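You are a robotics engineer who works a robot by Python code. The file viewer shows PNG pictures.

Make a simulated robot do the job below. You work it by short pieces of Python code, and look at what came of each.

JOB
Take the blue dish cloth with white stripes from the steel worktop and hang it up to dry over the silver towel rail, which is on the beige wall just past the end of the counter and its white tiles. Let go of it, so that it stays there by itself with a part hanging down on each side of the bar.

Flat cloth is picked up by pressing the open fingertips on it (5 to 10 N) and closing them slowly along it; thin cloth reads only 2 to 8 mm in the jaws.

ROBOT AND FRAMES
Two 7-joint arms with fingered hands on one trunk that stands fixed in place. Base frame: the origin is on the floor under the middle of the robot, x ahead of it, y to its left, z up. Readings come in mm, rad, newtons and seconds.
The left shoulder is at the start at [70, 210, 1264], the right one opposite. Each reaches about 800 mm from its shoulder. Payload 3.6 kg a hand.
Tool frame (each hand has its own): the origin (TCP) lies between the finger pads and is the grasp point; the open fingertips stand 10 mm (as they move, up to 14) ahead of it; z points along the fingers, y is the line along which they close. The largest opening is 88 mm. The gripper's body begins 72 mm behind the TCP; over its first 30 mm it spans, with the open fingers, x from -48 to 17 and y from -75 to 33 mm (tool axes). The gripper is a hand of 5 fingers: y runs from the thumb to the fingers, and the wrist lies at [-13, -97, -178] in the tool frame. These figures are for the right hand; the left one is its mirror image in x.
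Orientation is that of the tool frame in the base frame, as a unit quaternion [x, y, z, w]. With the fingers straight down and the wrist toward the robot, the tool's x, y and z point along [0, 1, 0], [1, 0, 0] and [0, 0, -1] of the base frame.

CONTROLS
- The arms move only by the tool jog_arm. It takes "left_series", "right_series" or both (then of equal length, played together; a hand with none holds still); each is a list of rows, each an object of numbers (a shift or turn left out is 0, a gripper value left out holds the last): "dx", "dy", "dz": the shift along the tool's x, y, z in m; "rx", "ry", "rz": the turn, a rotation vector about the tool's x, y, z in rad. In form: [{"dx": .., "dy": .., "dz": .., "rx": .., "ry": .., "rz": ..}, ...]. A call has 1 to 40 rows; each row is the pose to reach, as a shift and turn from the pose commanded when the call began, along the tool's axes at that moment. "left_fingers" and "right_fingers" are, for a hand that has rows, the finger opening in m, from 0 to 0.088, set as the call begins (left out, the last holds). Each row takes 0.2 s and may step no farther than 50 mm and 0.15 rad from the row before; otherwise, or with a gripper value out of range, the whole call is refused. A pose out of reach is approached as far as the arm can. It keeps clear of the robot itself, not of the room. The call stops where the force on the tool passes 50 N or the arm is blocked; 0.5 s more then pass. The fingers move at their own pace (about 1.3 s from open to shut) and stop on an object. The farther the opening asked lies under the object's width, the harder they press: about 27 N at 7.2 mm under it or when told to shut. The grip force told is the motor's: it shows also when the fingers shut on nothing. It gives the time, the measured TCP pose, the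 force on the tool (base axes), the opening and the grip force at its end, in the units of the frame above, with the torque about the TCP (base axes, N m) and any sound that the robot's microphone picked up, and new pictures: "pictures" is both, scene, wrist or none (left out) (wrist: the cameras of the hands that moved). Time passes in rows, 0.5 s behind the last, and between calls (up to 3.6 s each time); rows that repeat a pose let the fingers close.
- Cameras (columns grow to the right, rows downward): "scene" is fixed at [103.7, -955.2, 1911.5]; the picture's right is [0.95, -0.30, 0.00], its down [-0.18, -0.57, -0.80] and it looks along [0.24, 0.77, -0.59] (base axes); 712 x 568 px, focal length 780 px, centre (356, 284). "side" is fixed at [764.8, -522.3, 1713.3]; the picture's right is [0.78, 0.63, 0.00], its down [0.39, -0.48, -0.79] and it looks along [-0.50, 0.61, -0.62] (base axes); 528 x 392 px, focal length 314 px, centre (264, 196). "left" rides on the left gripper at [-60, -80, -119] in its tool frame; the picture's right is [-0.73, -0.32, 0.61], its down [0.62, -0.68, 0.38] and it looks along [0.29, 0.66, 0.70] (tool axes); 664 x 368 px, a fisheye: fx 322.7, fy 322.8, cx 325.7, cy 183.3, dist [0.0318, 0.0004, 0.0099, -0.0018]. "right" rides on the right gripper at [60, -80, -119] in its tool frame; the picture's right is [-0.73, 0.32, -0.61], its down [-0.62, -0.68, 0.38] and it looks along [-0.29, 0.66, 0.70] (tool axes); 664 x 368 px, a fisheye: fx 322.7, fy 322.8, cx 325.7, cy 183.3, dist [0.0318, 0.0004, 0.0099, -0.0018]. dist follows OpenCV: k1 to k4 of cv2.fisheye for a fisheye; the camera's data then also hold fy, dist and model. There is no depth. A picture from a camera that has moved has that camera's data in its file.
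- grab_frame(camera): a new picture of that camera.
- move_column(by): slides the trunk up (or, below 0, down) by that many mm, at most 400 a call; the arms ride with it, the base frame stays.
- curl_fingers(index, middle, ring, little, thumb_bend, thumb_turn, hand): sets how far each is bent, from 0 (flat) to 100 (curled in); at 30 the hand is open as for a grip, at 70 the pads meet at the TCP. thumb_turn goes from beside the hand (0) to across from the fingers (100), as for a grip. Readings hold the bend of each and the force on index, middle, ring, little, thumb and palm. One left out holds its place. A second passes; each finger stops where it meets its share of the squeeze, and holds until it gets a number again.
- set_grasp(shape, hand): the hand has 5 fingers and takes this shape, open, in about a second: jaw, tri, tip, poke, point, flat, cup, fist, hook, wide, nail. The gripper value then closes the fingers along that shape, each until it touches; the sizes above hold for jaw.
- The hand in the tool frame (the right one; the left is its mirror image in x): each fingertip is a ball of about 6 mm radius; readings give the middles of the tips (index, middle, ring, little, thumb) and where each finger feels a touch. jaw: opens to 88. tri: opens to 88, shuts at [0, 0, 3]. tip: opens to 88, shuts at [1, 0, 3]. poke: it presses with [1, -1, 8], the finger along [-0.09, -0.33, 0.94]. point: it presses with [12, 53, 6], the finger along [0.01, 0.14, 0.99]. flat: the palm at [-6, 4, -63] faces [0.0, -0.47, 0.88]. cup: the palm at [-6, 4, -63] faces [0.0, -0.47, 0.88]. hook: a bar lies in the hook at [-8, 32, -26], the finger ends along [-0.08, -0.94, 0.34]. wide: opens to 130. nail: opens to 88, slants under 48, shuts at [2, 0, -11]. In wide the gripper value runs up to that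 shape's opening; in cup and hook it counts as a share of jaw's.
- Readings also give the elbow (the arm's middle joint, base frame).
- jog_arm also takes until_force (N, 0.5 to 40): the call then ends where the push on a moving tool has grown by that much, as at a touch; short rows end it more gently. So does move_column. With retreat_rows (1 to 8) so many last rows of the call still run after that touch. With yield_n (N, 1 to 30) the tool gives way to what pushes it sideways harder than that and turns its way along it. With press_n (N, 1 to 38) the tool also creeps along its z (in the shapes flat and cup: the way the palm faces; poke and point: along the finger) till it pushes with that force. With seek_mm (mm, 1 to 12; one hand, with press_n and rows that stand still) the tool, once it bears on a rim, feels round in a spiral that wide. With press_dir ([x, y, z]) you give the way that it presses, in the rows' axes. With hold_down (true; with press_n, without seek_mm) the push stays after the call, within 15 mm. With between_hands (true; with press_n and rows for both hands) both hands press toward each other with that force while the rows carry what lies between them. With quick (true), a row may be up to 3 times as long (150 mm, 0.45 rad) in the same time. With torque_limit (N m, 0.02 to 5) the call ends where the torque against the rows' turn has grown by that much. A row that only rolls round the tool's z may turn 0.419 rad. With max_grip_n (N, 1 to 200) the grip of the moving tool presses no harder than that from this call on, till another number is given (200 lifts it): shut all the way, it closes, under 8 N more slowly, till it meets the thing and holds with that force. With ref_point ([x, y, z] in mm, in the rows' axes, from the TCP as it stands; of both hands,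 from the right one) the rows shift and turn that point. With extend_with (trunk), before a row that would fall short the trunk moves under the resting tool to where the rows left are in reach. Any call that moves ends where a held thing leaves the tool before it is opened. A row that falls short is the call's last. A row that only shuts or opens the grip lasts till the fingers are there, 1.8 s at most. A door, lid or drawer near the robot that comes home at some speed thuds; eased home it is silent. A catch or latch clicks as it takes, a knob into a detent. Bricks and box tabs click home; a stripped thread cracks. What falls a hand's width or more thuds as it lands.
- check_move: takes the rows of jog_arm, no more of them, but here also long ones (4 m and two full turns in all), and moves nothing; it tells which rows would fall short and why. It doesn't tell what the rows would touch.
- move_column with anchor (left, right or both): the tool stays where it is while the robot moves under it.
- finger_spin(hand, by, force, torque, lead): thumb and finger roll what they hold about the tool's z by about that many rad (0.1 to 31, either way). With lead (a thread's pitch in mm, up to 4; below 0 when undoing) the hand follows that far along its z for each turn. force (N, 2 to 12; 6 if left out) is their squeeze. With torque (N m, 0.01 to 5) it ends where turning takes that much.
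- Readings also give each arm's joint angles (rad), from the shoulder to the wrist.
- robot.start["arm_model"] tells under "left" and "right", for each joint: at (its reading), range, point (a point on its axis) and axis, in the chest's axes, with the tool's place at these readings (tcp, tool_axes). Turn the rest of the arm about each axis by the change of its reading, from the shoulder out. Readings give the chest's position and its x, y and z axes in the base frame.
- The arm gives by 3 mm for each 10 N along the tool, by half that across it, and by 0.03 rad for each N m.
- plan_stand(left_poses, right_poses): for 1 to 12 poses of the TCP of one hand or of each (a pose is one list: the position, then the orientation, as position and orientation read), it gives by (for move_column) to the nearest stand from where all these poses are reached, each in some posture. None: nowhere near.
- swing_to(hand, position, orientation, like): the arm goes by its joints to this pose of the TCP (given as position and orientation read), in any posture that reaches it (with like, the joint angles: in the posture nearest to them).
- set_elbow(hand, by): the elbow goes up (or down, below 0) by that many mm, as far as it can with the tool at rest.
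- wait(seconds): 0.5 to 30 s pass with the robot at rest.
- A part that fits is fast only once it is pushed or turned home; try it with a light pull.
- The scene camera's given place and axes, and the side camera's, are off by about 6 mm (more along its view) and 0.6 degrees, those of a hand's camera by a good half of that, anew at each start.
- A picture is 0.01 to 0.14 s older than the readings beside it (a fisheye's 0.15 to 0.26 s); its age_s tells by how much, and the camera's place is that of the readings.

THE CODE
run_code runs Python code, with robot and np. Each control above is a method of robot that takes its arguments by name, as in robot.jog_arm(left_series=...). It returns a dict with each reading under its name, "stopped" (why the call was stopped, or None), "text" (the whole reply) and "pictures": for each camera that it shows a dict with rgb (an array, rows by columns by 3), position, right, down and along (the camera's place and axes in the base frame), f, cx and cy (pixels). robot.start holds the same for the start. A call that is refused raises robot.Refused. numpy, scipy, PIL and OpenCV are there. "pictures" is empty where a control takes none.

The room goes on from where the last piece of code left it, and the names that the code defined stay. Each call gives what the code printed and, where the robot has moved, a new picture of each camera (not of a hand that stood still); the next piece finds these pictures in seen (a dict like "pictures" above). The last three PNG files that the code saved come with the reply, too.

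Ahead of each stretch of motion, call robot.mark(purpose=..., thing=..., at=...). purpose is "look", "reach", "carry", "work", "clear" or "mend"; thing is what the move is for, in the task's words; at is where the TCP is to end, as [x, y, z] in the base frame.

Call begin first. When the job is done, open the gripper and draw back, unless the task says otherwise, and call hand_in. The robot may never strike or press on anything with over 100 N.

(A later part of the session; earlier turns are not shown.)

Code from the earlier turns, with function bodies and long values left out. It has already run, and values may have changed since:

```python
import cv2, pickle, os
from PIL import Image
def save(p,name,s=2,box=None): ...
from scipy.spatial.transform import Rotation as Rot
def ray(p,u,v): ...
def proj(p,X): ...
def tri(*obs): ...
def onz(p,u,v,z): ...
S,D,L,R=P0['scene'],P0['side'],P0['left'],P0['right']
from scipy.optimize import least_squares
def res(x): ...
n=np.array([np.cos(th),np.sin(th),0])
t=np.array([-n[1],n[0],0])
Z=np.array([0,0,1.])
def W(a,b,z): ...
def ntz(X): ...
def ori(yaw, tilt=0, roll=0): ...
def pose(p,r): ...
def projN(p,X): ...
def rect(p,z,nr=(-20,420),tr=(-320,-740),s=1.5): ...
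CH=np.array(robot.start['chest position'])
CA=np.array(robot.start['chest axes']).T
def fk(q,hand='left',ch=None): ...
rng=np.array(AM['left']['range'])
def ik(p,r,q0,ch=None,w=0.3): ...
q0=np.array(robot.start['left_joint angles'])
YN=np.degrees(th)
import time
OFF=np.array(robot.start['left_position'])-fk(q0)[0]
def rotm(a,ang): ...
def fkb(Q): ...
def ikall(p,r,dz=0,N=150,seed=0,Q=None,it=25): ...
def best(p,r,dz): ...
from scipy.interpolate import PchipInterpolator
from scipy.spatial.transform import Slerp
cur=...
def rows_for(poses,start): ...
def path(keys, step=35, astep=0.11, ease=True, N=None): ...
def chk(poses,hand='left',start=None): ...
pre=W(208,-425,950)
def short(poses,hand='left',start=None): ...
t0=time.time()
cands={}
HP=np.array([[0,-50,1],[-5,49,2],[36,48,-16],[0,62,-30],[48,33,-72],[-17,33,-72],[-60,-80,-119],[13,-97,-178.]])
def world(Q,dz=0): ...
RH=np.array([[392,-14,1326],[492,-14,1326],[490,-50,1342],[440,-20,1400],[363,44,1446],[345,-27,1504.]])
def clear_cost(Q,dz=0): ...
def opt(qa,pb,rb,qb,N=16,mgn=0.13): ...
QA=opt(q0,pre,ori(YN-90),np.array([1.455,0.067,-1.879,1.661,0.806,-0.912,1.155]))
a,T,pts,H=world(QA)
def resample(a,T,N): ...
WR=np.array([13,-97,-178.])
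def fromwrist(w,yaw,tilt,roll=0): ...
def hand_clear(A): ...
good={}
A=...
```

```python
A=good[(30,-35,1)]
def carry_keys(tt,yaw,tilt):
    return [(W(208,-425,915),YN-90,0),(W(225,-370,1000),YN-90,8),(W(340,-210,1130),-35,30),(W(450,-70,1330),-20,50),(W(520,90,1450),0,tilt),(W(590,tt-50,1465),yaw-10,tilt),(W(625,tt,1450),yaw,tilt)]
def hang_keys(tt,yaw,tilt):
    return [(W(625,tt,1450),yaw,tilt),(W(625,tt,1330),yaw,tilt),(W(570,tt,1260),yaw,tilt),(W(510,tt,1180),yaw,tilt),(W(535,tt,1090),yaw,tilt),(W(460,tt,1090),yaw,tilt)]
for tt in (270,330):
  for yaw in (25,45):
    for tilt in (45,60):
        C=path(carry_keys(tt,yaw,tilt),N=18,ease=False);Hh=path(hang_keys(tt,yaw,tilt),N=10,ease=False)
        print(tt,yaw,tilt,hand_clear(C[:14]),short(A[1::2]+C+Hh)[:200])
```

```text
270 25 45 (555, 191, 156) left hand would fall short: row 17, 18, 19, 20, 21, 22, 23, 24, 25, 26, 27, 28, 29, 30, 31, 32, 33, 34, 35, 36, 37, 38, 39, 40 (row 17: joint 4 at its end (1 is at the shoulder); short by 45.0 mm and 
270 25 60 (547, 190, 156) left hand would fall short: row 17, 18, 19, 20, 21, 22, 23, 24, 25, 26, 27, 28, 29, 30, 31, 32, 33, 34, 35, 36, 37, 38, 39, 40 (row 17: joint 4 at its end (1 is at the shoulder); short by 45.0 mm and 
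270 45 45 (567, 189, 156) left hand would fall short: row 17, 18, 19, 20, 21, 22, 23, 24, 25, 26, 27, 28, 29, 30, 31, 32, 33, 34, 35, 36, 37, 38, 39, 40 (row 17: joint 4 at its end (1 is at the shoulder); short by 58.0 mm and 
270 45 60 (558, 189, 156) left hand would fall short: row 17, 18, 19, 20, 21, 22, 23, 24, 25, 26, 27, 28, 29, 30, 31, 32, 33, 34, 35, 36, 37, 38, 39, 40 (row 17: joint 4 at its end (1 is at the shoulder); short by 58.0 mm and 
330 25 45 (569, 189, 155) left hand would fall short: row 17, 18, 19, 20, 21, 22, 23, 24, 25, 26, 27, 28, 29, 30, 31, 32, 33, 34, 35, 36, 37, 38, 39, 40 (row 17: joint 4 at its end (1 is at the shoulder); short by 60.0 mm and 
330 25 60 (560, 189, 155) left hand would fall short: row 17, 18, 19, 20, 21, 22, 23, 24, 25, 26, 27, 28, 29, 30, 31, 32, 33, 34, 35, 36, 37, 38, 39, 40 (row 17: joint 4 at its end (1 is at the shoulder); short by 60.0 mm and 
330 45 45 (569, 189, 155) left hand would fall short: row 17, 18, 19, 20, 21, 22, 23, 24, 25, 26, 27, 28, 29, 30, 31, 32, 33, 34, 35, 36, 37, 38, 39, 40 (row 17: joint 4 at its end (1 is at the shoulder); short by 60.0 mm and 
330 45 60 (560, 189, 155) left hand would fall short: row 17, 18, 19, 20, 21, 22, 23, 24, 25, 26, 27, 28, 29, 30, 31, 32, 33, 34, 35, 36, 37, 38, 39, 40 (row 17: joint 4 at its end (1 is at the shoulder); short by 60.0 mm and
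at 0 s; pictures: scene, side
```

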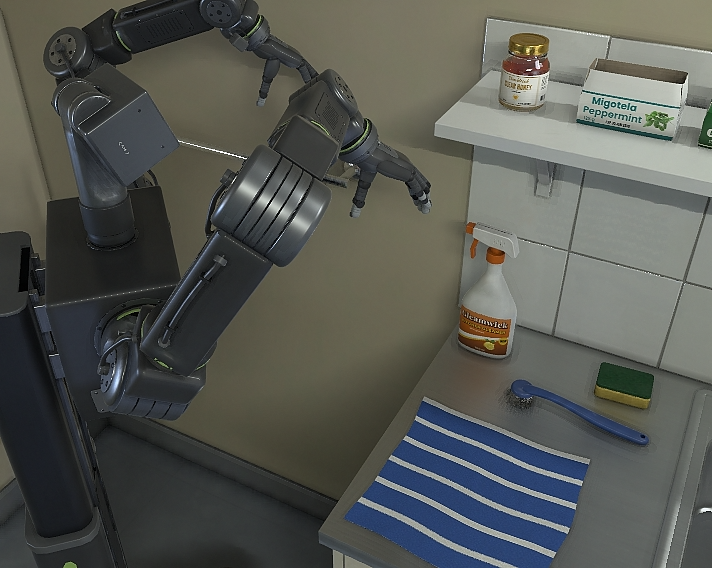

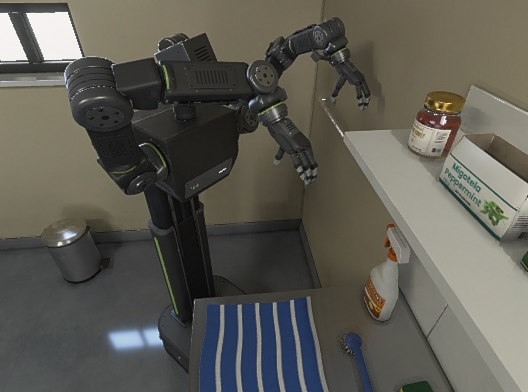

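```python
for dz in (0,130):
  for nm,p in (('top',W(625,320,1450)),('low',W(590,320,1280)),('rel',W(530,320,1100))):
    Q,mg,el=ikall(p,ori(35,60),dz,N=400)
    print(dz,nm)
    sel=np.where(mg>0.08)[0];sel=sel[np.argsort(el[sel,2])]
    last=-1e9
    for i in sel:
        if el[i,2]-last>35 and Q[i,5]<0: print('   ',Q[i].round(2),mg[i].round(2),el[i].round());last=el[i,2]
    print('   flipped',[(Q[i].round(1),el[i].round()) for i in sel if Q[i,5]>0][::25])
```

```text
0 top
    [ 2.7   2.02 -1.2   1.87  1.13 -1.31 -0.05] 0.1 [  17.  501. 1170.]
    [ 1.98  2.24 -0.92  1.87  1.38 -0.88  0.1 ] 0.32 [ -92.  468. 1210.]
    [ 1.72  2.37 -0.9   1.87  1.51 -0.66  0.14] 0.19 [-132.  442. 1249.]
    [ 1.54  2.48 -0.92  1.87  1.64 -0.47  0.14] 0.08 [-155.  419. 1287.]
   flipped []
0 low
    [-0.14  0.58  1.8   2.16  1.22 -1.29 -0.35] 0.12 [  33.  406. 1026.]
    [-0.68  0.48  1.79  2.16  1.39 -0.8  -0.2 ] 0.35 [ -96.  379. 1066.]
    [-0.95  0.43  1.76  2.16  1.47 -0.55 -0.15] 0.2 [-148.  366. 1111.]
   flipped [(array([-0.3,  0.6,  1.8,  2.2, -1.9,  1.2,  2.8]), array([  -3.,  399., 1029.]))]
0 rel
    [-0.02  0.06  1.92  2.13  1.52 -1.29 -0.96] 0.12 [ 57. 259. 959.]
    [-0.5  -0.04  1.62  2.13  1.81 -0.78 -1.01] 0.36 [-76. 230. 994.]
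    [-0.73 -0.03  1.48  2.13  2.03 -0.56 -1.14] 0.37 [-129.  231. 1031.]
   flipped [(array([-0. ,  0.1,  1.9,  2.1, -1.6,  1.3,  2.2]), array([ 52., 257., 959.]))]
130 top
    [-0.14  0.74  1.72  2.06  1.14 -1.27 -0.29] 0.15 [  40.  442. 1189.]
    [-0.72  0.66  1.8   2.06  1.31 -0.83 -0.1 ] 0.44 [ -80.  423. 1227.]
    [-1.    0.6   1.81  2.06  1.38 -0.58 -0.02] 0.15 [-130.  410. 1271.]
   flipped [(array([-0.3,  0.7,  1.7,  2.1, -2. ,  1.2,  2.9]), array([   6.,  438., 1193.]))]
130 low
    [ 0.03  0.26  1.79  2.1   1.32 -1.26 -0.8 ] 0.16 [  75.  319. 1103.]
    [-0.58  0.2   1.54  2.1   1.61 -0.64 -0.72] 0.42 [ -88.  302. 1146.]
    [-0.79  0.21  1.46  2.1   1.78 -0.42 -0.78] 0.36 [-134.  306. 1185.]
    [-1.04  0.25  1.36  2.1   2.26 -0.19 -1.14] 0.11 [-174.  317. 1241.]
   flipped [(array([ 0. ,  0.3,  1.8,  2.1, -1.8,  1.2,  2.3]), array([  70.,  318., 1103.]))]
130 rel
    [ 0.02 -0.06  1.92  1.8   1.66 -1.29 -1.43] 0.12 [  68.  222. 1085.]
    [-0.5  -0.11  1.42  1.8   2.19 -0.77 -1.65] 0.29 [ -72.  207. 1121.]
    [-0.73 -0.05  1.21  1.8   2.59 -0.61 -1.93] 0.27 [-124.  224. 1156.]
    [-1.07  0.15  0.88  1.8  -2.75 -0.57 -2.68] 0.08 [-181.  280. 1232.]
   flipped [(array([ 0.1, -0. ,  2. ,  1.8, -1.5,  1.3,  1.7]), array([  79.,  226., 1085.]))]
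at 0 s; pictures: none, as the robot has not moved
```

```python
def carry_keys(tt,yaw,tilt,ztop=1460):
    return [(W(208,-425,915),YN-90,0,0),fromwrist([385,-20,1165],-44,8),fromwrist([360,170,1260],-40,25),fromwrist([300,315,1420],-30,40),fromwrist([205,395,1520],-2,tilt),(W(610,tt,ztop),yaw,tilt,0)]
for tt in (130,190):
  for yaw in (35,45):
    for tilt in (40,55):
        C=path(carry_keys(tt,yaw,tilt),N=20,ease=False)
        # trunk lowering emulated by raising the poses
        Hh=path([(W(625,tt,1460),yaw,tilt),(W(560,tt,1300+130),yaw-5,tilt-5),(W(500,tt,1260+130),yaw-15,30),(W(525,tt,1110+280),yaw-15,30),(W(450,tt,1110+280),yaw-20,25)],N=8,ease=False)
        print(tt,yaw,tilt,hand_clear(C[:17]),short(A[1::2]+C+Hh)[:260])
for p,r in C: print(ntz(p).round(),end=' ')
```

```text
130 35 40 (606, 168, 116) every row is in reach
130 35 55 (603, 167, 118) every row is in reach
130 45 40 (615, 167, 118) every row is in reach
130 45 55 (610, 166, 119) every row is in reach
190 35 40 (609, 168, 116) every row is in reach
190 35 55 (607, 167, 119) every row is in reach
190 45 40 (615, 167, 118) every row is in reach
190 45 55 (611, 166, 119) every row is in reach
[ 226. -419.  966.] [ 248. -407. 1010.] [ 277. -385. 1046.] [ 312. -357. 1077.] [ 347. -326. 1109.] [ 376. -299. 1144.] [ 399. -275. 1184.] [ 418. -251. 1228.] [ 436. -226. 1272.] [ 455. -201. 1316.] [ 474. -173. 1356.] [ 495. -141. 1400.] [ 514. -106. 1446.] [ 533.  -69. 1481.] [ 550.  -31. 1497.] [ 566.    9. 1497.] [ 580.   51. 1495.] [ 591.   95. 1490.] [ 601.  142. 1478.] [ 610.  190. 1460.]
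at 0 s; pictures: scene, side
```

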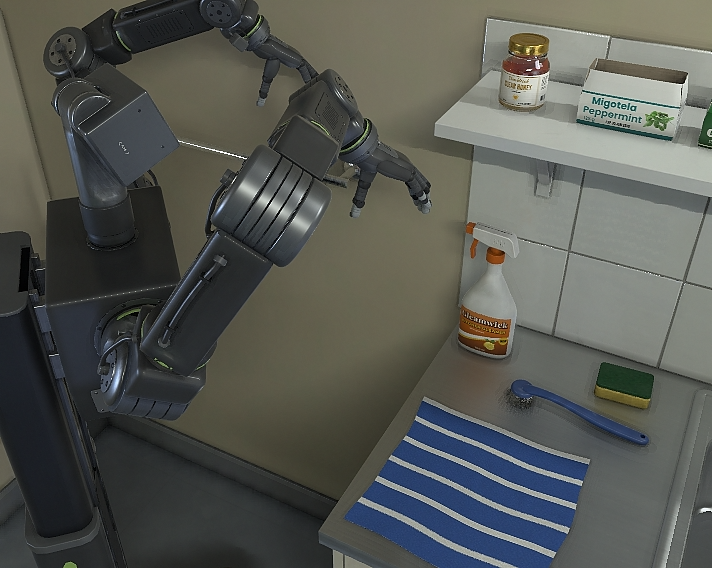

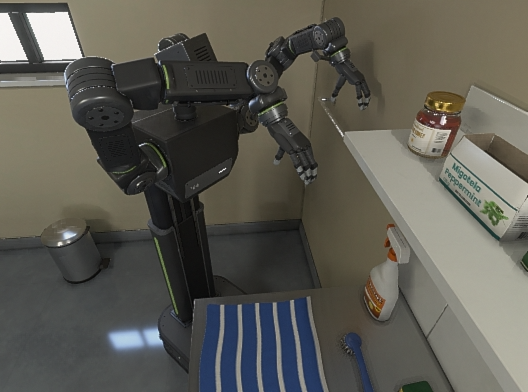

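```python
def show(o,h='left'):
    print('stopped',o['stopped'],'t',o['t'],'ntz',ntz(o[h+'_position']).round(1),'F',o[h+'_contact_force'],'w',o[h+'_gripper_width'],'g',o[h+'_grasp_force'],'ff',o[h+'_finger forces'])
    print(' q',o[h+'_joint angles'],'elbow',o[h+'_elbow'],'chest',o['chest position'],'tips',o[h+'_fingertips'])
def go(poses,hand='left',**k):
    o=robot.jog_arm(**{hand+'_series':rows_for(poses,cur[hand])},**k)
    if o['stopped'] is None and 'press_n' not in k and np.linalg.norm(np.array(o[hand+'_position'])-poses[-1][0])<5: cur[hand]=(np.array(poses[-1][0],float),poses[-1][1])
    else: cur[hand]=(np.array(o[hand+'_position'],float),Rot.from_quat(o[hand+'_orientation']))
    show(o,hand);return o
def steps(P,start=None):
    P=[start or cur['left']]+P
    return max(np.linalg.norm(P[i+1][0]-P[i][0]) for i in range(len(P)-1)).round(1),round(max((P[i+1][1]*P[i][1].inv()).magnitude() for i in range(len(P)-1)),3)
pre=W(205,-436,945)
keys=[(cur['left'][0],0,0,0),fromwrist([300,345,1380],-28,30),fromwrist([335,240,1210],-39.5,27),(pre,YN-90,0,0)]
A=path(keys,N=27);s=short(A);print(s,steps(A),hand_clear(A))
if 'every row' in s:
    robot.mark(purpose='reach',thing='blue dish cloth with white stripes',at=[float(x) for x in W(205,-436,912)])
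    o=go(A,left_fingers=0.064)
```

```text
every row is in reach (np.float64(33.8), 0.128) (579, 115, 198)
stopped None t 6.3 ntz [ 202.7 -436.1  945.3] F [-0.9, 0.3, 0.8] w 64.8 g 0.0 ff [0.0, 0.0, 0.0, 0.0, 0.0, 0.1]
 q [0.915, 0.049, -1.306, 1.613, 0.522, -1.25, 0.648] elbow [319.1, 195.1, 1080.8] chest [2.7, -1.3, 1263.8] tips [[-5.1, 37.5, 4.3], [9.2, 38.3, 3.4], [23.1, 39.9, 0.3], [36.0, 39.2, -12.0], [0.1, -39.5, 3.4]]
at 6 s; pictures: scene, left, side
```

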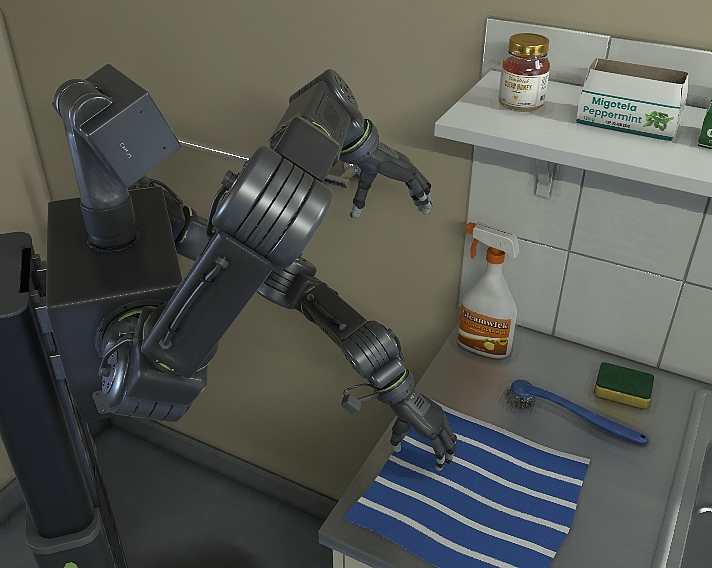

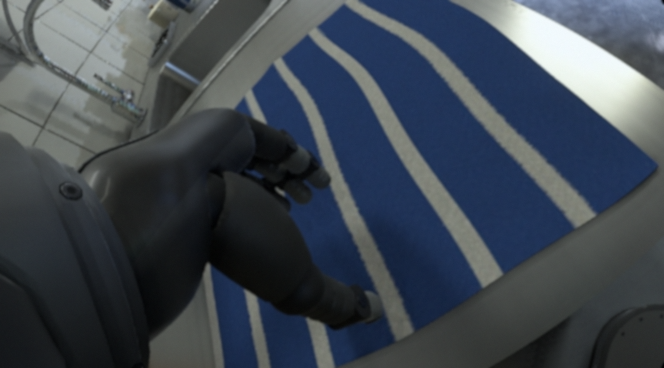

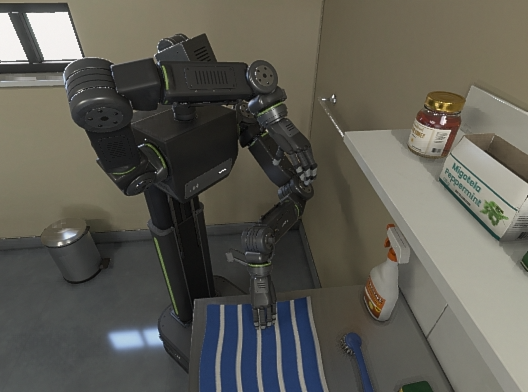

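```python
L1=seen['left']
Image.fromarray(np.hstack([rect(L1,903),rect(L1,908)])).save('a.png')
for z in (898,903,908):
    print(z,[ntz(onz(L1,*uv,z)).round(1) for uv in [(405,337),(492,283),(586,222),(658,168),(326,371)]])
print(ntz(tri((L1,658,168),(S,344.5,518.5),(D,207.5,304.3))[0]))
for tip in o['left_fingertips']:
    X=np.array(o['left_position'])+Rot.from_quat(o['left_orientation']).apply(tip);print(ntz(X).round(1),proj(L1,X).round(),proj(seen['scene'],X).round(1),proj(seen['side'],X).round(1))
save(seen['scene'],'b.png',6,(360,390,500,500));save(seen['side'],'c.png',8,(225,270,305,345))
```

```text
898 [array([ 210.5, -391. ,  898. ]), array([ 156.7, -390.1,  898. ]), array([ 102. , -384.8,  898. ]), array([  55.1, -379.2,  898. ]), array([ 266.7, -395.2,  898. ])]
903 [array([ 208.5, -390. ,  903. ]), array([ 156.3, -389.1,  903. ]), array([ 103.3, -384. ,  903. ]), array([  57.8, -378.5,  903. ]), array([ 263. , -394.1,  903. ])]
908 [array([ 206.5, -388.9,  908. ]), array([ 156. , -388.2,  908. ]), array([ 104.6, -383.1,  908. ]), array([  60.5, -377.9,  908. ]), array([ 259.4, -392.9,  908. ])]
[  58.61  -378.835  904.67 ]
[ 197.6 -473.6  941. ] [323. 185.] [434.3 459.2] [258.2 325.1]
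[ 211.9 -474.4  941.9] [304. 200.] [438.2 452.9] [263.6 324.6]
[ 225.8 -476.   945.1] [282. 210.] [442.4 446.1] [269. 324.]
[ 238.7 -475.3  957.4] [252. 218.] [445.5 435.4] [273.9 320.7]
[ 202.9 -396.6  941.9] [371. 318.] [392.2 440.2] [257.3 299.2]
at 6 s; pictures: a.png, b.png, c.png
```

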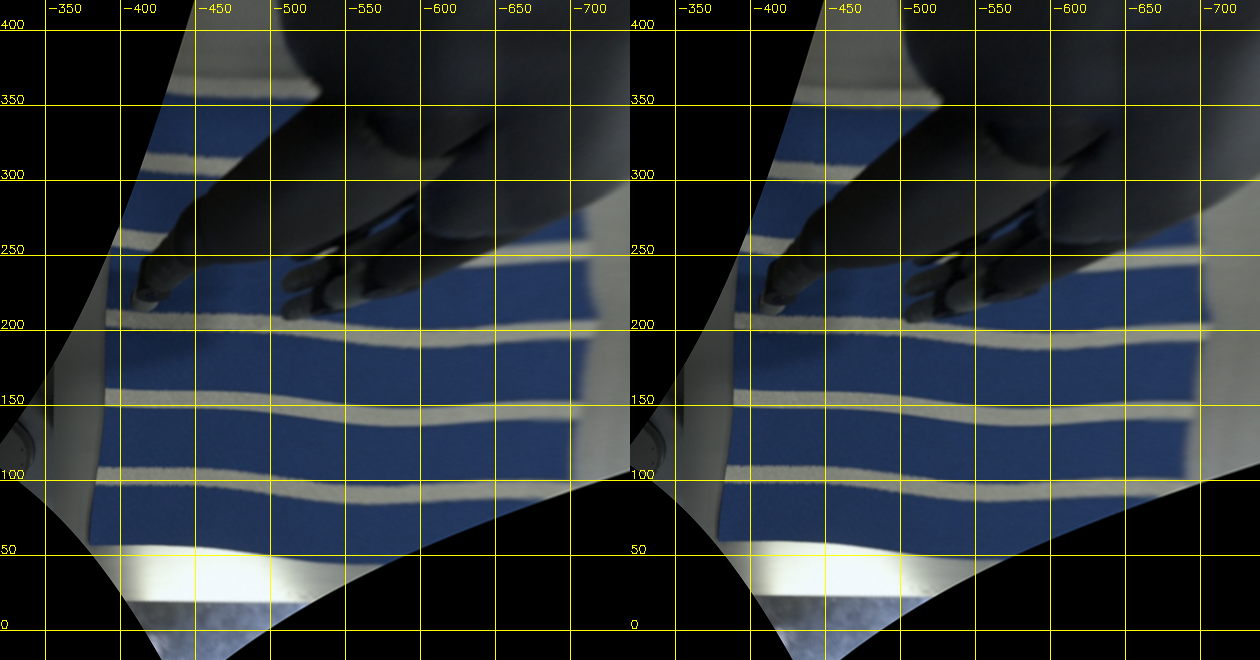

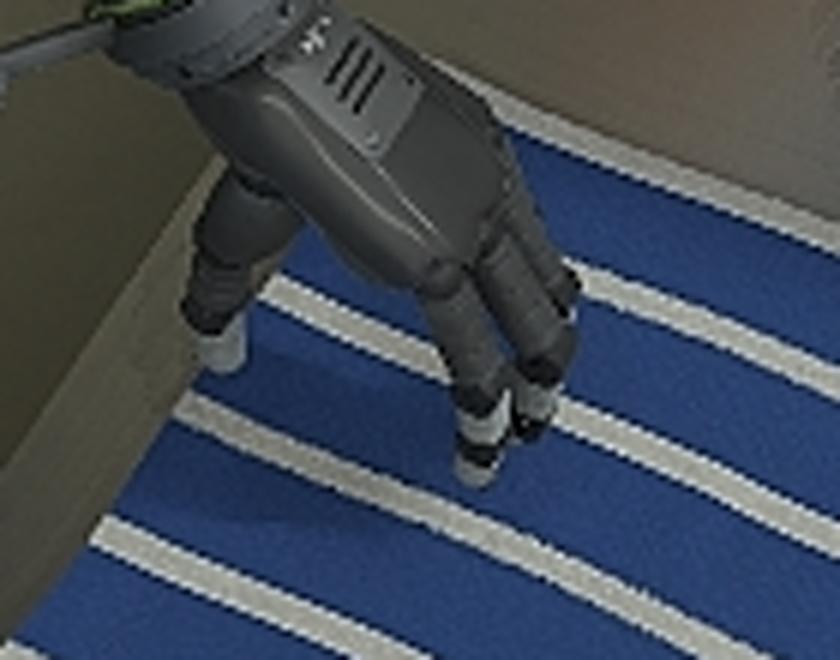

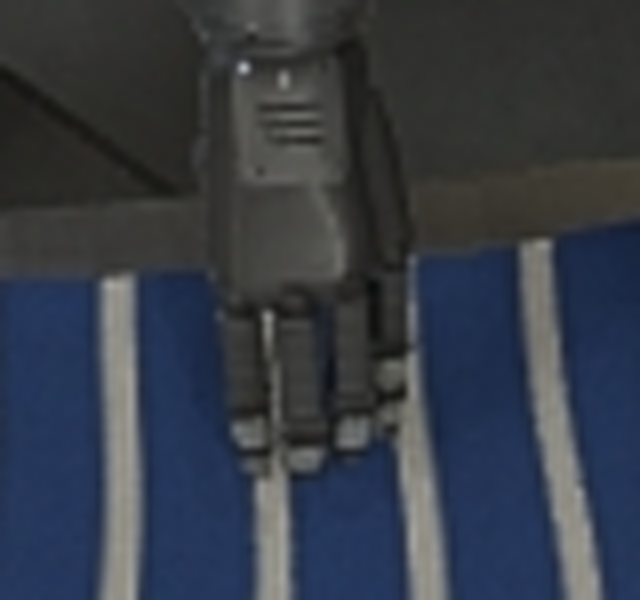

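```python
S1,D1,o1=seen['scene'],seen['side'],o
r=ori(YN-90)
P=[(W(207,-440,935),r),(W(208,-443,926),r)]+[(W(208,-443,z),r) for z in np.arange(922,899,-3)]
o=go(P,until_force=4)
print(o['text'][:300])
```

```text
stopped stopped in row 6 (left hand): the force on the tool changed by as much as was asked; the commanded pose now lies on the row's line, as far along as the tool got t 8.5 ntz [ 205.7 -443.5  920.7] F [-1.1, 0.5, 1.6] w 64.3 g 0.0 ff [0.0, 0.0, 0.1, 0.0, 0.0, 0.0]
 q [0.887, 0.035, -1.319, 1.532, 0.499, -1.18, 0.625] elbow [311.0, 191.1, 1073.7] chest [2.9, -1.3, 1263.8] tips [[-5.1, 37.5, 4.3], [9.2, 38.3, 3.4], [23.1, 39.9, 0.3], [36.0, 39.2, -12.0], [0.1, -39.3, 2.5]]
t: 8.5
left_position: [460.7, -163.7, 920.7]
left_orientation: [0.922, 0.388, 0.002, 0.0]
left_contact_force: [-1.1, 0.5, 1.6]
left_moment: [-0.04, -0.04, 0.06]
left_gripper_width: 64.3
left_grasp_force: 0.0
left_shape: jaw
left_bend: [41.0, 41.0, 41.0, 41.0, 41.0, 99.0]
left_finger forces: [0.0, 0.
at 9 s; pictures: scene, left, side
```

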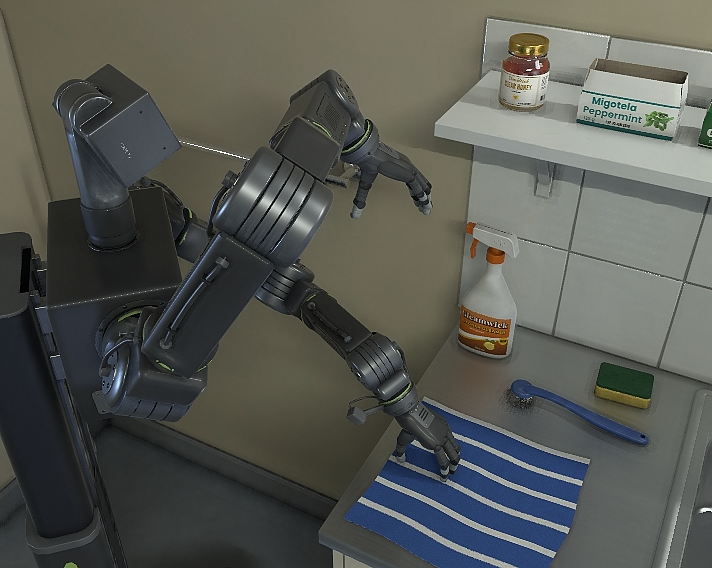

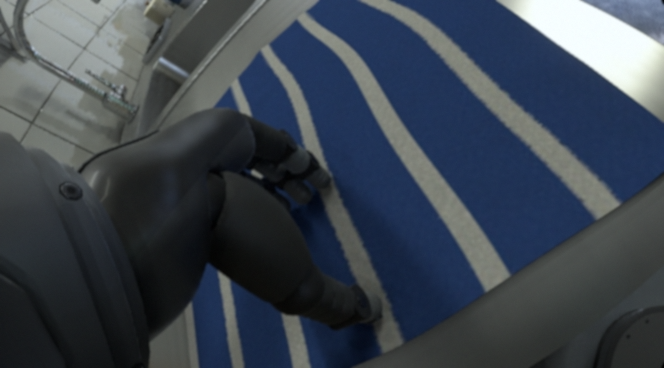

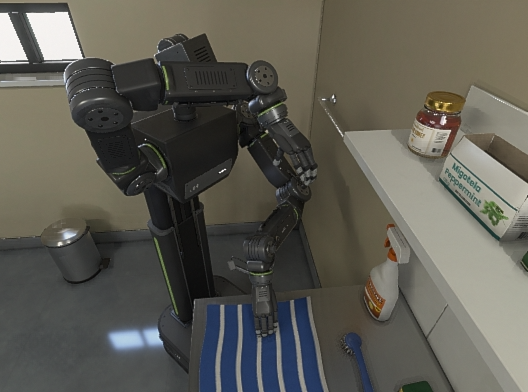

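```python
L2=seen['left'];S2,D2,o2=seen['scene'],seen['side'],o
z0=dict(dx=0.,dy=0.,dz=0.)
o=robot.jog_arm(left_series=[z0]*5,press_n=7);show(o)
if o['left_contact_force'][2]>4:
    o=robot.jog_arm(left_series=[z0]*12,press_n=7,left_fingers=0.0,max_grip_n=7);show(o)
cur['left']=(np.array(o['left_position'],float),Rot.from_quat(o['left_orientation']))
```

```text
stopped None t 9.8 ntz [ 205.7 -443.   919.5] F [0.3, -0.5, 7.1] w 62.6 g 0.0 ff [0.1, 0.1, 0.1, 0.0, 0.1, 0.0]
 q [0.883, 0.035, -1.319, 1.531, 0.496, -1.175, 0.623] elbow [311.1, 194.1, 1075.1] chest [2.5, -1.1, 1263.0] tips [[-5.3, 37.7, 2.7], [9.2, 38.3, 3.4], [23.1, 39.9, 0.3], [36.0, 39.2, -12.0], [0.1, -39.3, 2.5]]
stopped None t 12.9 ntz [ 205.1 -443.2  920.3] F [0.0, -0.9, 9.2] w 0.2 g 2.3 ff [0.0, 0.0, 0.0, 0.0, 0.0, 0.2]
 q [0.887, 0.033, -1.318, 1.531, 0.503, -1.18, 0.621] elbow [314.8, 191.6, 1076.0] chest [2.2, -1.0, 1263.0] tips [[-5.2, 2.6, 3.4], [10.8, 3.0, 3.5], [22.3, -1.2, 0.5], [35.6, -0.2, -10.0], [-0.2, -10.1, 3.6]]
at 13 s; pictures: scene, left, side
```

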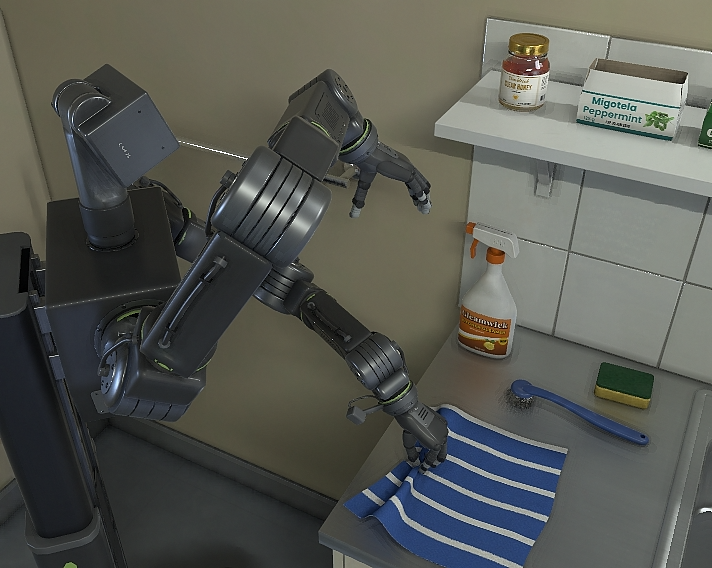

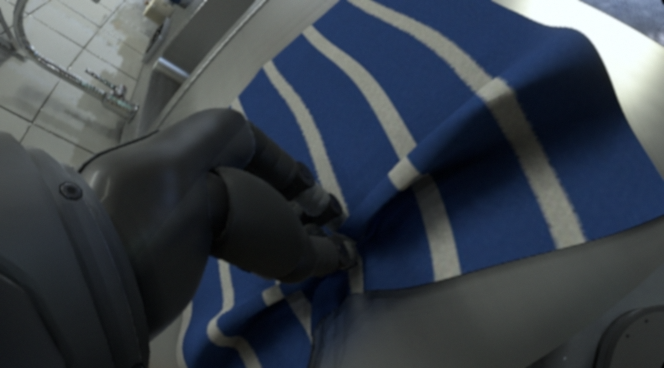

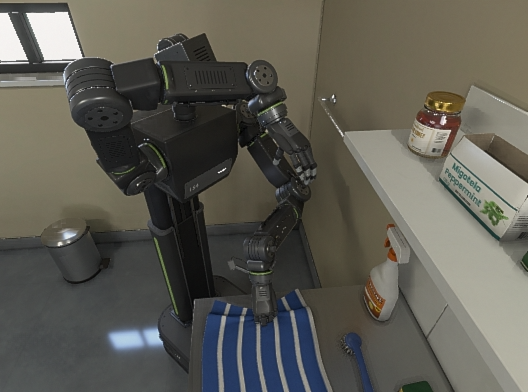

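```python
save(seen['left'],'a.png',5,(240,150,440,340))
r=cur['left'][1]
P=[cur['left']]*3+path([(cur['left'][0],YN-90,0,0),(W(209,-438,955),YN-90,2,0),fromwrist([385,-20,1165],-44,8)],N=7)
print(steps(P),short(P),ntz(P[-1][0]))
robot.mark(purpose='carry',thing='blue dish cloth with white stripes',at=[float(x) for x in W(622,190,1460)])
o=go(P,left_fingers=0.0,max_grip_n=200)
```

```text
(np.float64(19.8), 0.032) every row is in reach [ 243.233 -409.799 1002.232]
stopped None t 15.9 ntz [ 245.2 -409.8  999.1] F [0.0, 1.1, -0.4] w 0.2 g 27.0 ff [0.0, 0.0, 0.0, 0.0, 0.0, 0.1]
 q [1.021, 0.265, -1.319, 1.871, 0.564, -1.206, 0.756] elbow [332.1, 265.4, 1112.1] chest [3.0, 0.4, 1263.9] tips [[-5.5, 4.2, 4.7], [11.4, 0.8, 2.6], [22.3, -1.2, 0.5], [35.6, -0.2, -10.0], [0.1, -3.4, 2.2]]
at 16 s; pictures: scene, left, side, a.png
```

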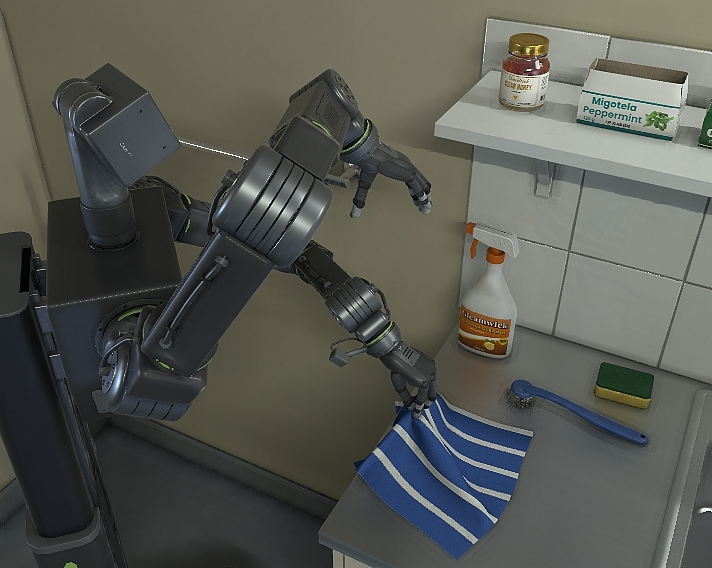

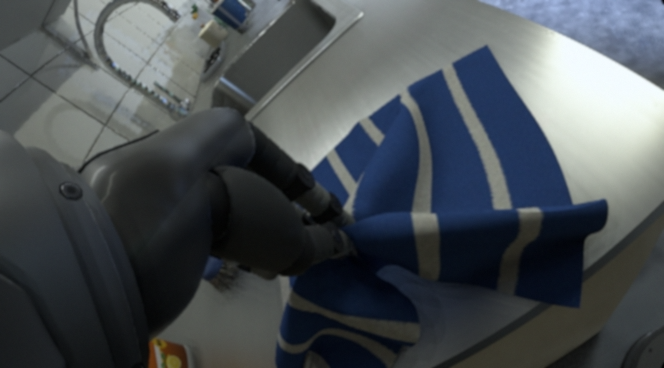

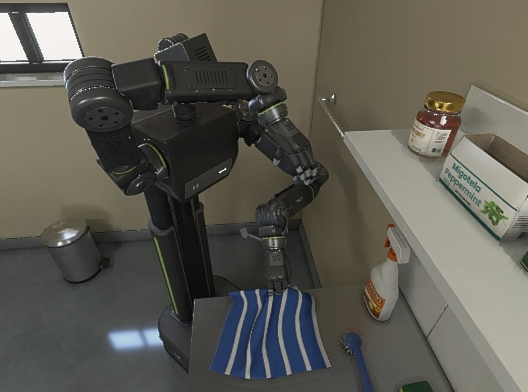

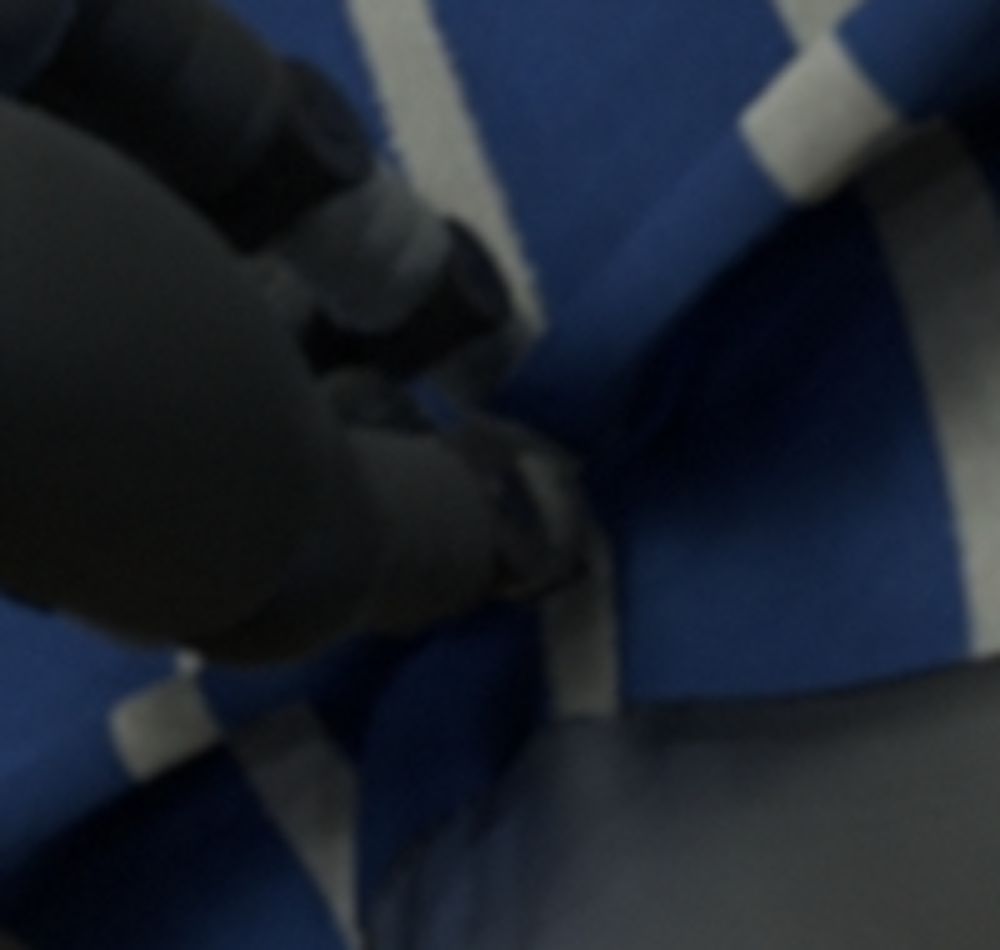

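```python
keys=[(cur['left'][0],-44,8,0),fromwrist([360,180,1260],-38,25),fromwrist([300,320,1420],-30,40),fromwrist([210,390,1520],-2,45),(W(570,170,1480),38,45,0)]
C=path(keys,N=36)
s=short(C);print(steps(C),s,hand_clear(C))
print([ntz(p).round().tolist() for p,r in C[::3]])
if 'every row' in s: o=go(C)
```

```text
(np.float64(28.9), 0.09) every row is in reach (605, 155, 127)
[[250.0, -405.0, 1007.0], [302.0, -367.0, 1046.0], [351.0, -327.0, 1095.0], [392.0, -289.0, 1148.0], [422.0, -254.0, 1213.0], [446.0, -218.0, 1282.0], [472.0, -178.0, 1344.0], [503.0, -126.0, 1401.0], [533.0, -65.0, 1449.0], [555.0, -2.0, 1467.0], [567.0, 67.0, 1475.0], [571.0, 142.0, 1480.0]]
stopped None t 28.5 ntz [ 571.9  168.2 1480.1] F [0.1, 0.0, -0.1] w 0.2 g 27.0 ff [0.0, 0.0, 0.0, 0.0, 0.0, 0.1]
 q [1.274, 2.243, -0.346, 2.114, 1.347, -1.192, 0.764] elbow [-94.9, 456.1, 1344.7] chest [1.5, 1.5, 1263.0] tips [[-5.5, 4.2, 4.7], [10.1, 2.9, 4.1], [22.3, -1.2, 0.5], [35.6, -0.2, -10.0], [1.9, -1.8, 1.9]]
at 29 s; pictures: scene, left, side
```

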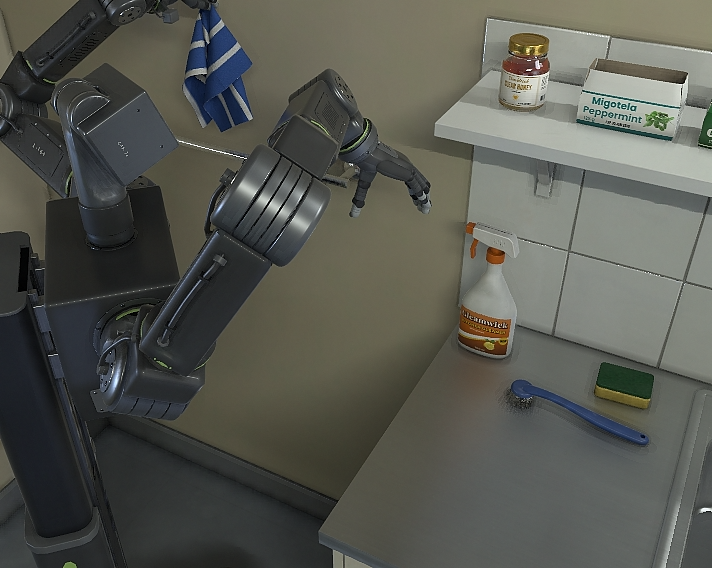

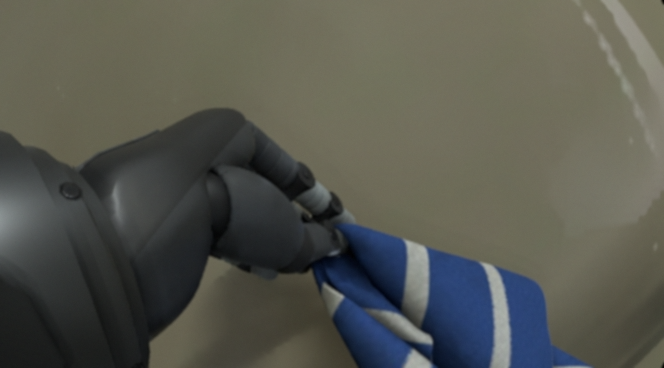

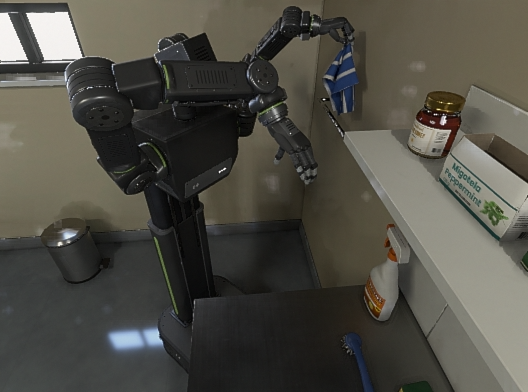

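```python
S3,D3,L3,o3=seen['scene'],seen['side'],seen['left'],o
def grid(p,name,s,box,marks=(),gain=1.3):
    im=p['rgb'][box[1]:box[3],box[0]:box[2]].astype('f4')*gain
    im=cv2.resize(np.clip(im,0,255).astype('u1'),None,fx=s,fy=s,interpolation=cv2.INTER_CUBIC)
    for u in range((box[0]+9)//10*10,box[2],10):
        x=int((u-box[0]+.5)*s);cv2.line(im,(x,0),(x,8),(255,255,0));cv2.putText(im,str(u),(x-10,20),0,0.35,(255,255,0))
    for v in range((box[1]+9)//10*10,box[3],10):
        y=int((v-box[1]+.5)*s);cv2.line(im,(0,y),(8,y),(255,255,0));cv2.putText(im,str(v),(10,y+4),0,0.35,(255,255,0))
    for X in marks:
        u,v=proj(p,X);cv2.circle(im,(int((u-box[0]+.5)*s),int((v-box[1]+.5)*s)),3,(255,0,0),-1)
    if name: Image.fromarray(im).save(name)
    return im
def tips(o,h='left'): return np.array(o[h+'_position'])+Rot.from_quat(o[h+'_orientation']).apply(o[h+'_fingertips'])
rail=[W(591,b,1157) for b in range(-100,501,100)]
grid(S3,'a.png',6,(150,0,290,180),list(tips(o))+rail);grid(D3,'b.png',9,(300,10,390,150),list(tips(o))+rail)
a=grid(S,None,8,(240,70,290,120),tips(robot.start));b=grid(S,None,8,(340,185,390,235),tips(robot.start,'right'));c=grid(S,None,8,(395,180,445,230),tips(robot.start,'right'))
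d=grid(D,None,8,(325,70,375,120),tips(robot.start));e=grid(D,None,8,(270,145,320,195),tips(robot.start,'right'));f=grid(S1,None,8,(390,430,440,480),tips(o1))
Image.fromarray(np.vstack([np.hstack([a,b,c]),np.hstack([d,e,f])])).save('c.png')
```

```text
at 29 s; pictures: a.png, b.png, c.png
```

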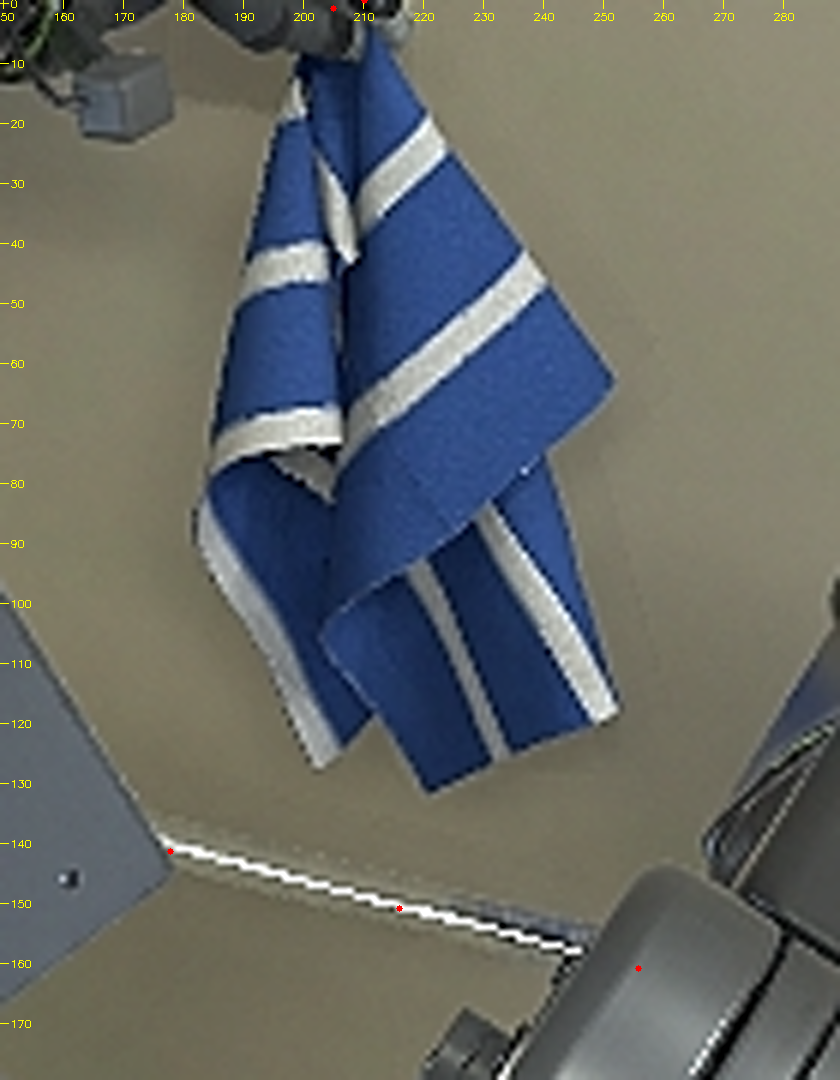

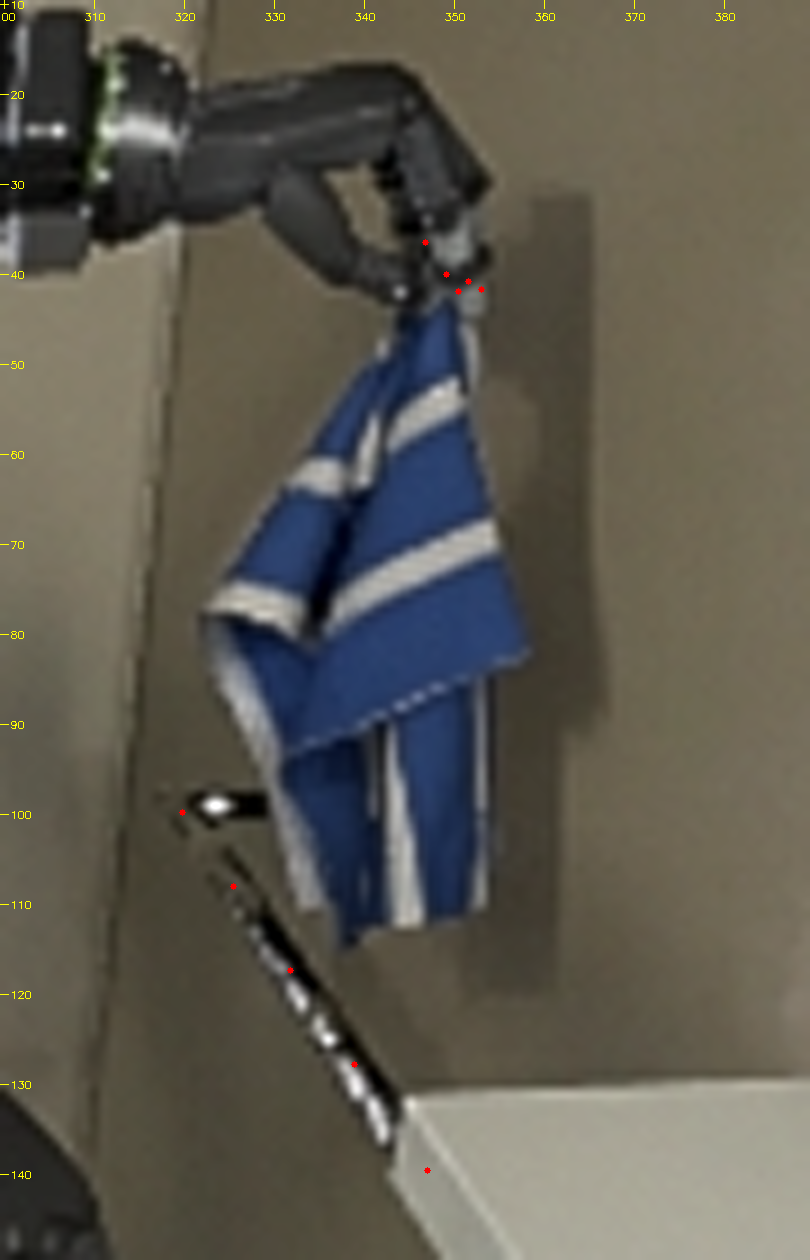

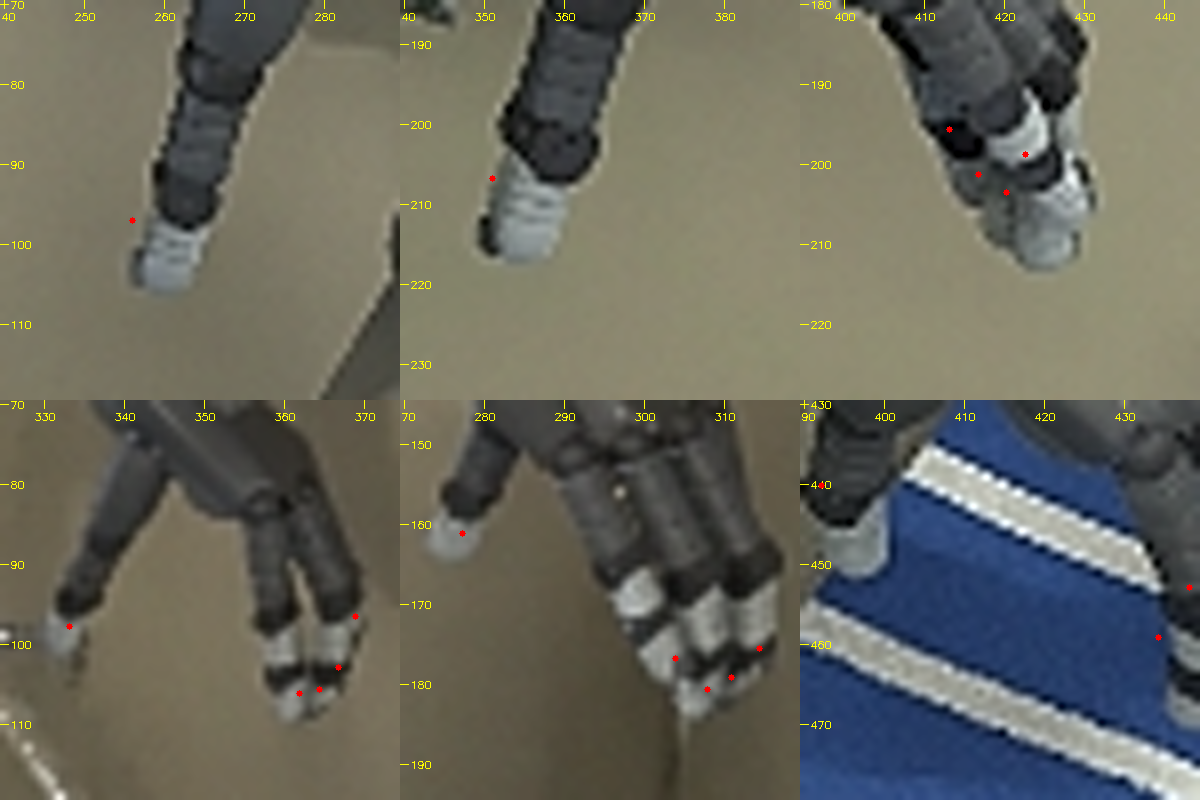

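```python
def cS(p): q=dict(p);q['cx']=356+4.3;q['cy']=284+6.5;return q
def cD(p): q=dict(p);q['cx']=264-1.3;q['cy']=196+1.5;return q
def cL(p): q=dict(p);q['cx']=p['cx']-2;q['cy']=p['cy']-4;return q
for Lc in (L,cL(L)):
    obs=[(cS(S),178.5,140.5),(cS(S),246,157.5),(cS(S),326,179.5),(cS(S),346,184.5),(Lc,408,192),(Lc,382,305),(Lc,362.5,366),(Lc,396,250),(cD(D),319.5,98.5),(cD(D),342.7,134),(cD(D),333,119.5)]
    rr=least_squares(res,[0.8,585,1160]);print(np.degrees(rr.x[0]),rr.x,np.array(res(rr.x)).round(1))
    nn=np.array([np.cos(rr.x[0]),np.sin(rr.x[0]),0]);print(' n at t=0,200,400',[round((rr.x[1]-(t@nn)*b)/(n@nn),1) for b in (0,200,400)])
    print(' flange',ntz(onz(Lc,354,203,rr.x[2])),'far flange',ntz(onz(cD(D1),333,98,rr.x[2])))
for nm,a,b in [('near corner',(203,106),(330.5,93.5)),('right fold',(252,63),(358,82)),('far blue corner',(221,131.5),(338,115)),('far white corner',(203,127.5),(335,110.5)),('stripe2',(251,119),(353,110.5)),('stripe1',(233.5,125.5),(345,112)),('left',(183,83),(322.5,78)),('left stripe end',(206,70),(333,78))]:
    X,e=tri((cS(S3),*a),(cD(D3),*b));print(nm,ntz(X).round(),e)
grid(D1,'a.png',12,(310,85,360,145))
```

```text
44.754201913391256 [   0.781  584.293 1173.126] [ 1.   1.6 -1.3 -1.   2.5 -1.2 -0.5  0.   0.4 -0.5 -0.9]
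 n at t=0,200,400 [np.float64(584.4), np.float64(587.2), np.float64(590.0)]
 flange [ 654.136  -98.478 1173.126] far flange [ 656.42   490.825 1173.126]
44.44393495613969 [   0.776  579.714 1175.924] [ 0.1  1.2 -1.1 -0.7  2.5 -1.7 -1.4 -0.2  0.3  0.9 -0.1]
 n at t=0,200,400 [np.float64(579.8), np.float64(583.7), np.float64(587.6)]
 flange [ 647.503  -92.935 1175.924] far flange [ 653.863  483.561 1175.924]
near corner [ 535.  184. 1303.] [5.7, 5.7]
right fold [ 599.  104. 1374.] [1.1, 1.1]
far blue corner [ 575.  179. 1227.] [0.3, 0.3]
far white corner [ 578.  226. 1225.] [0.2, 0.2]
stripe2 [ 607.  124. 1259.] [5.7, 5.7]
stripe1 [ 592.  158. 1242.] [3.9, 3.9]
left [ 504.  199. 1356.] [4.0, 4.0]
left stripe end [ 531.  163. 1372.] [1.8, 1.8]
at 29 s; pictures: a.png
```

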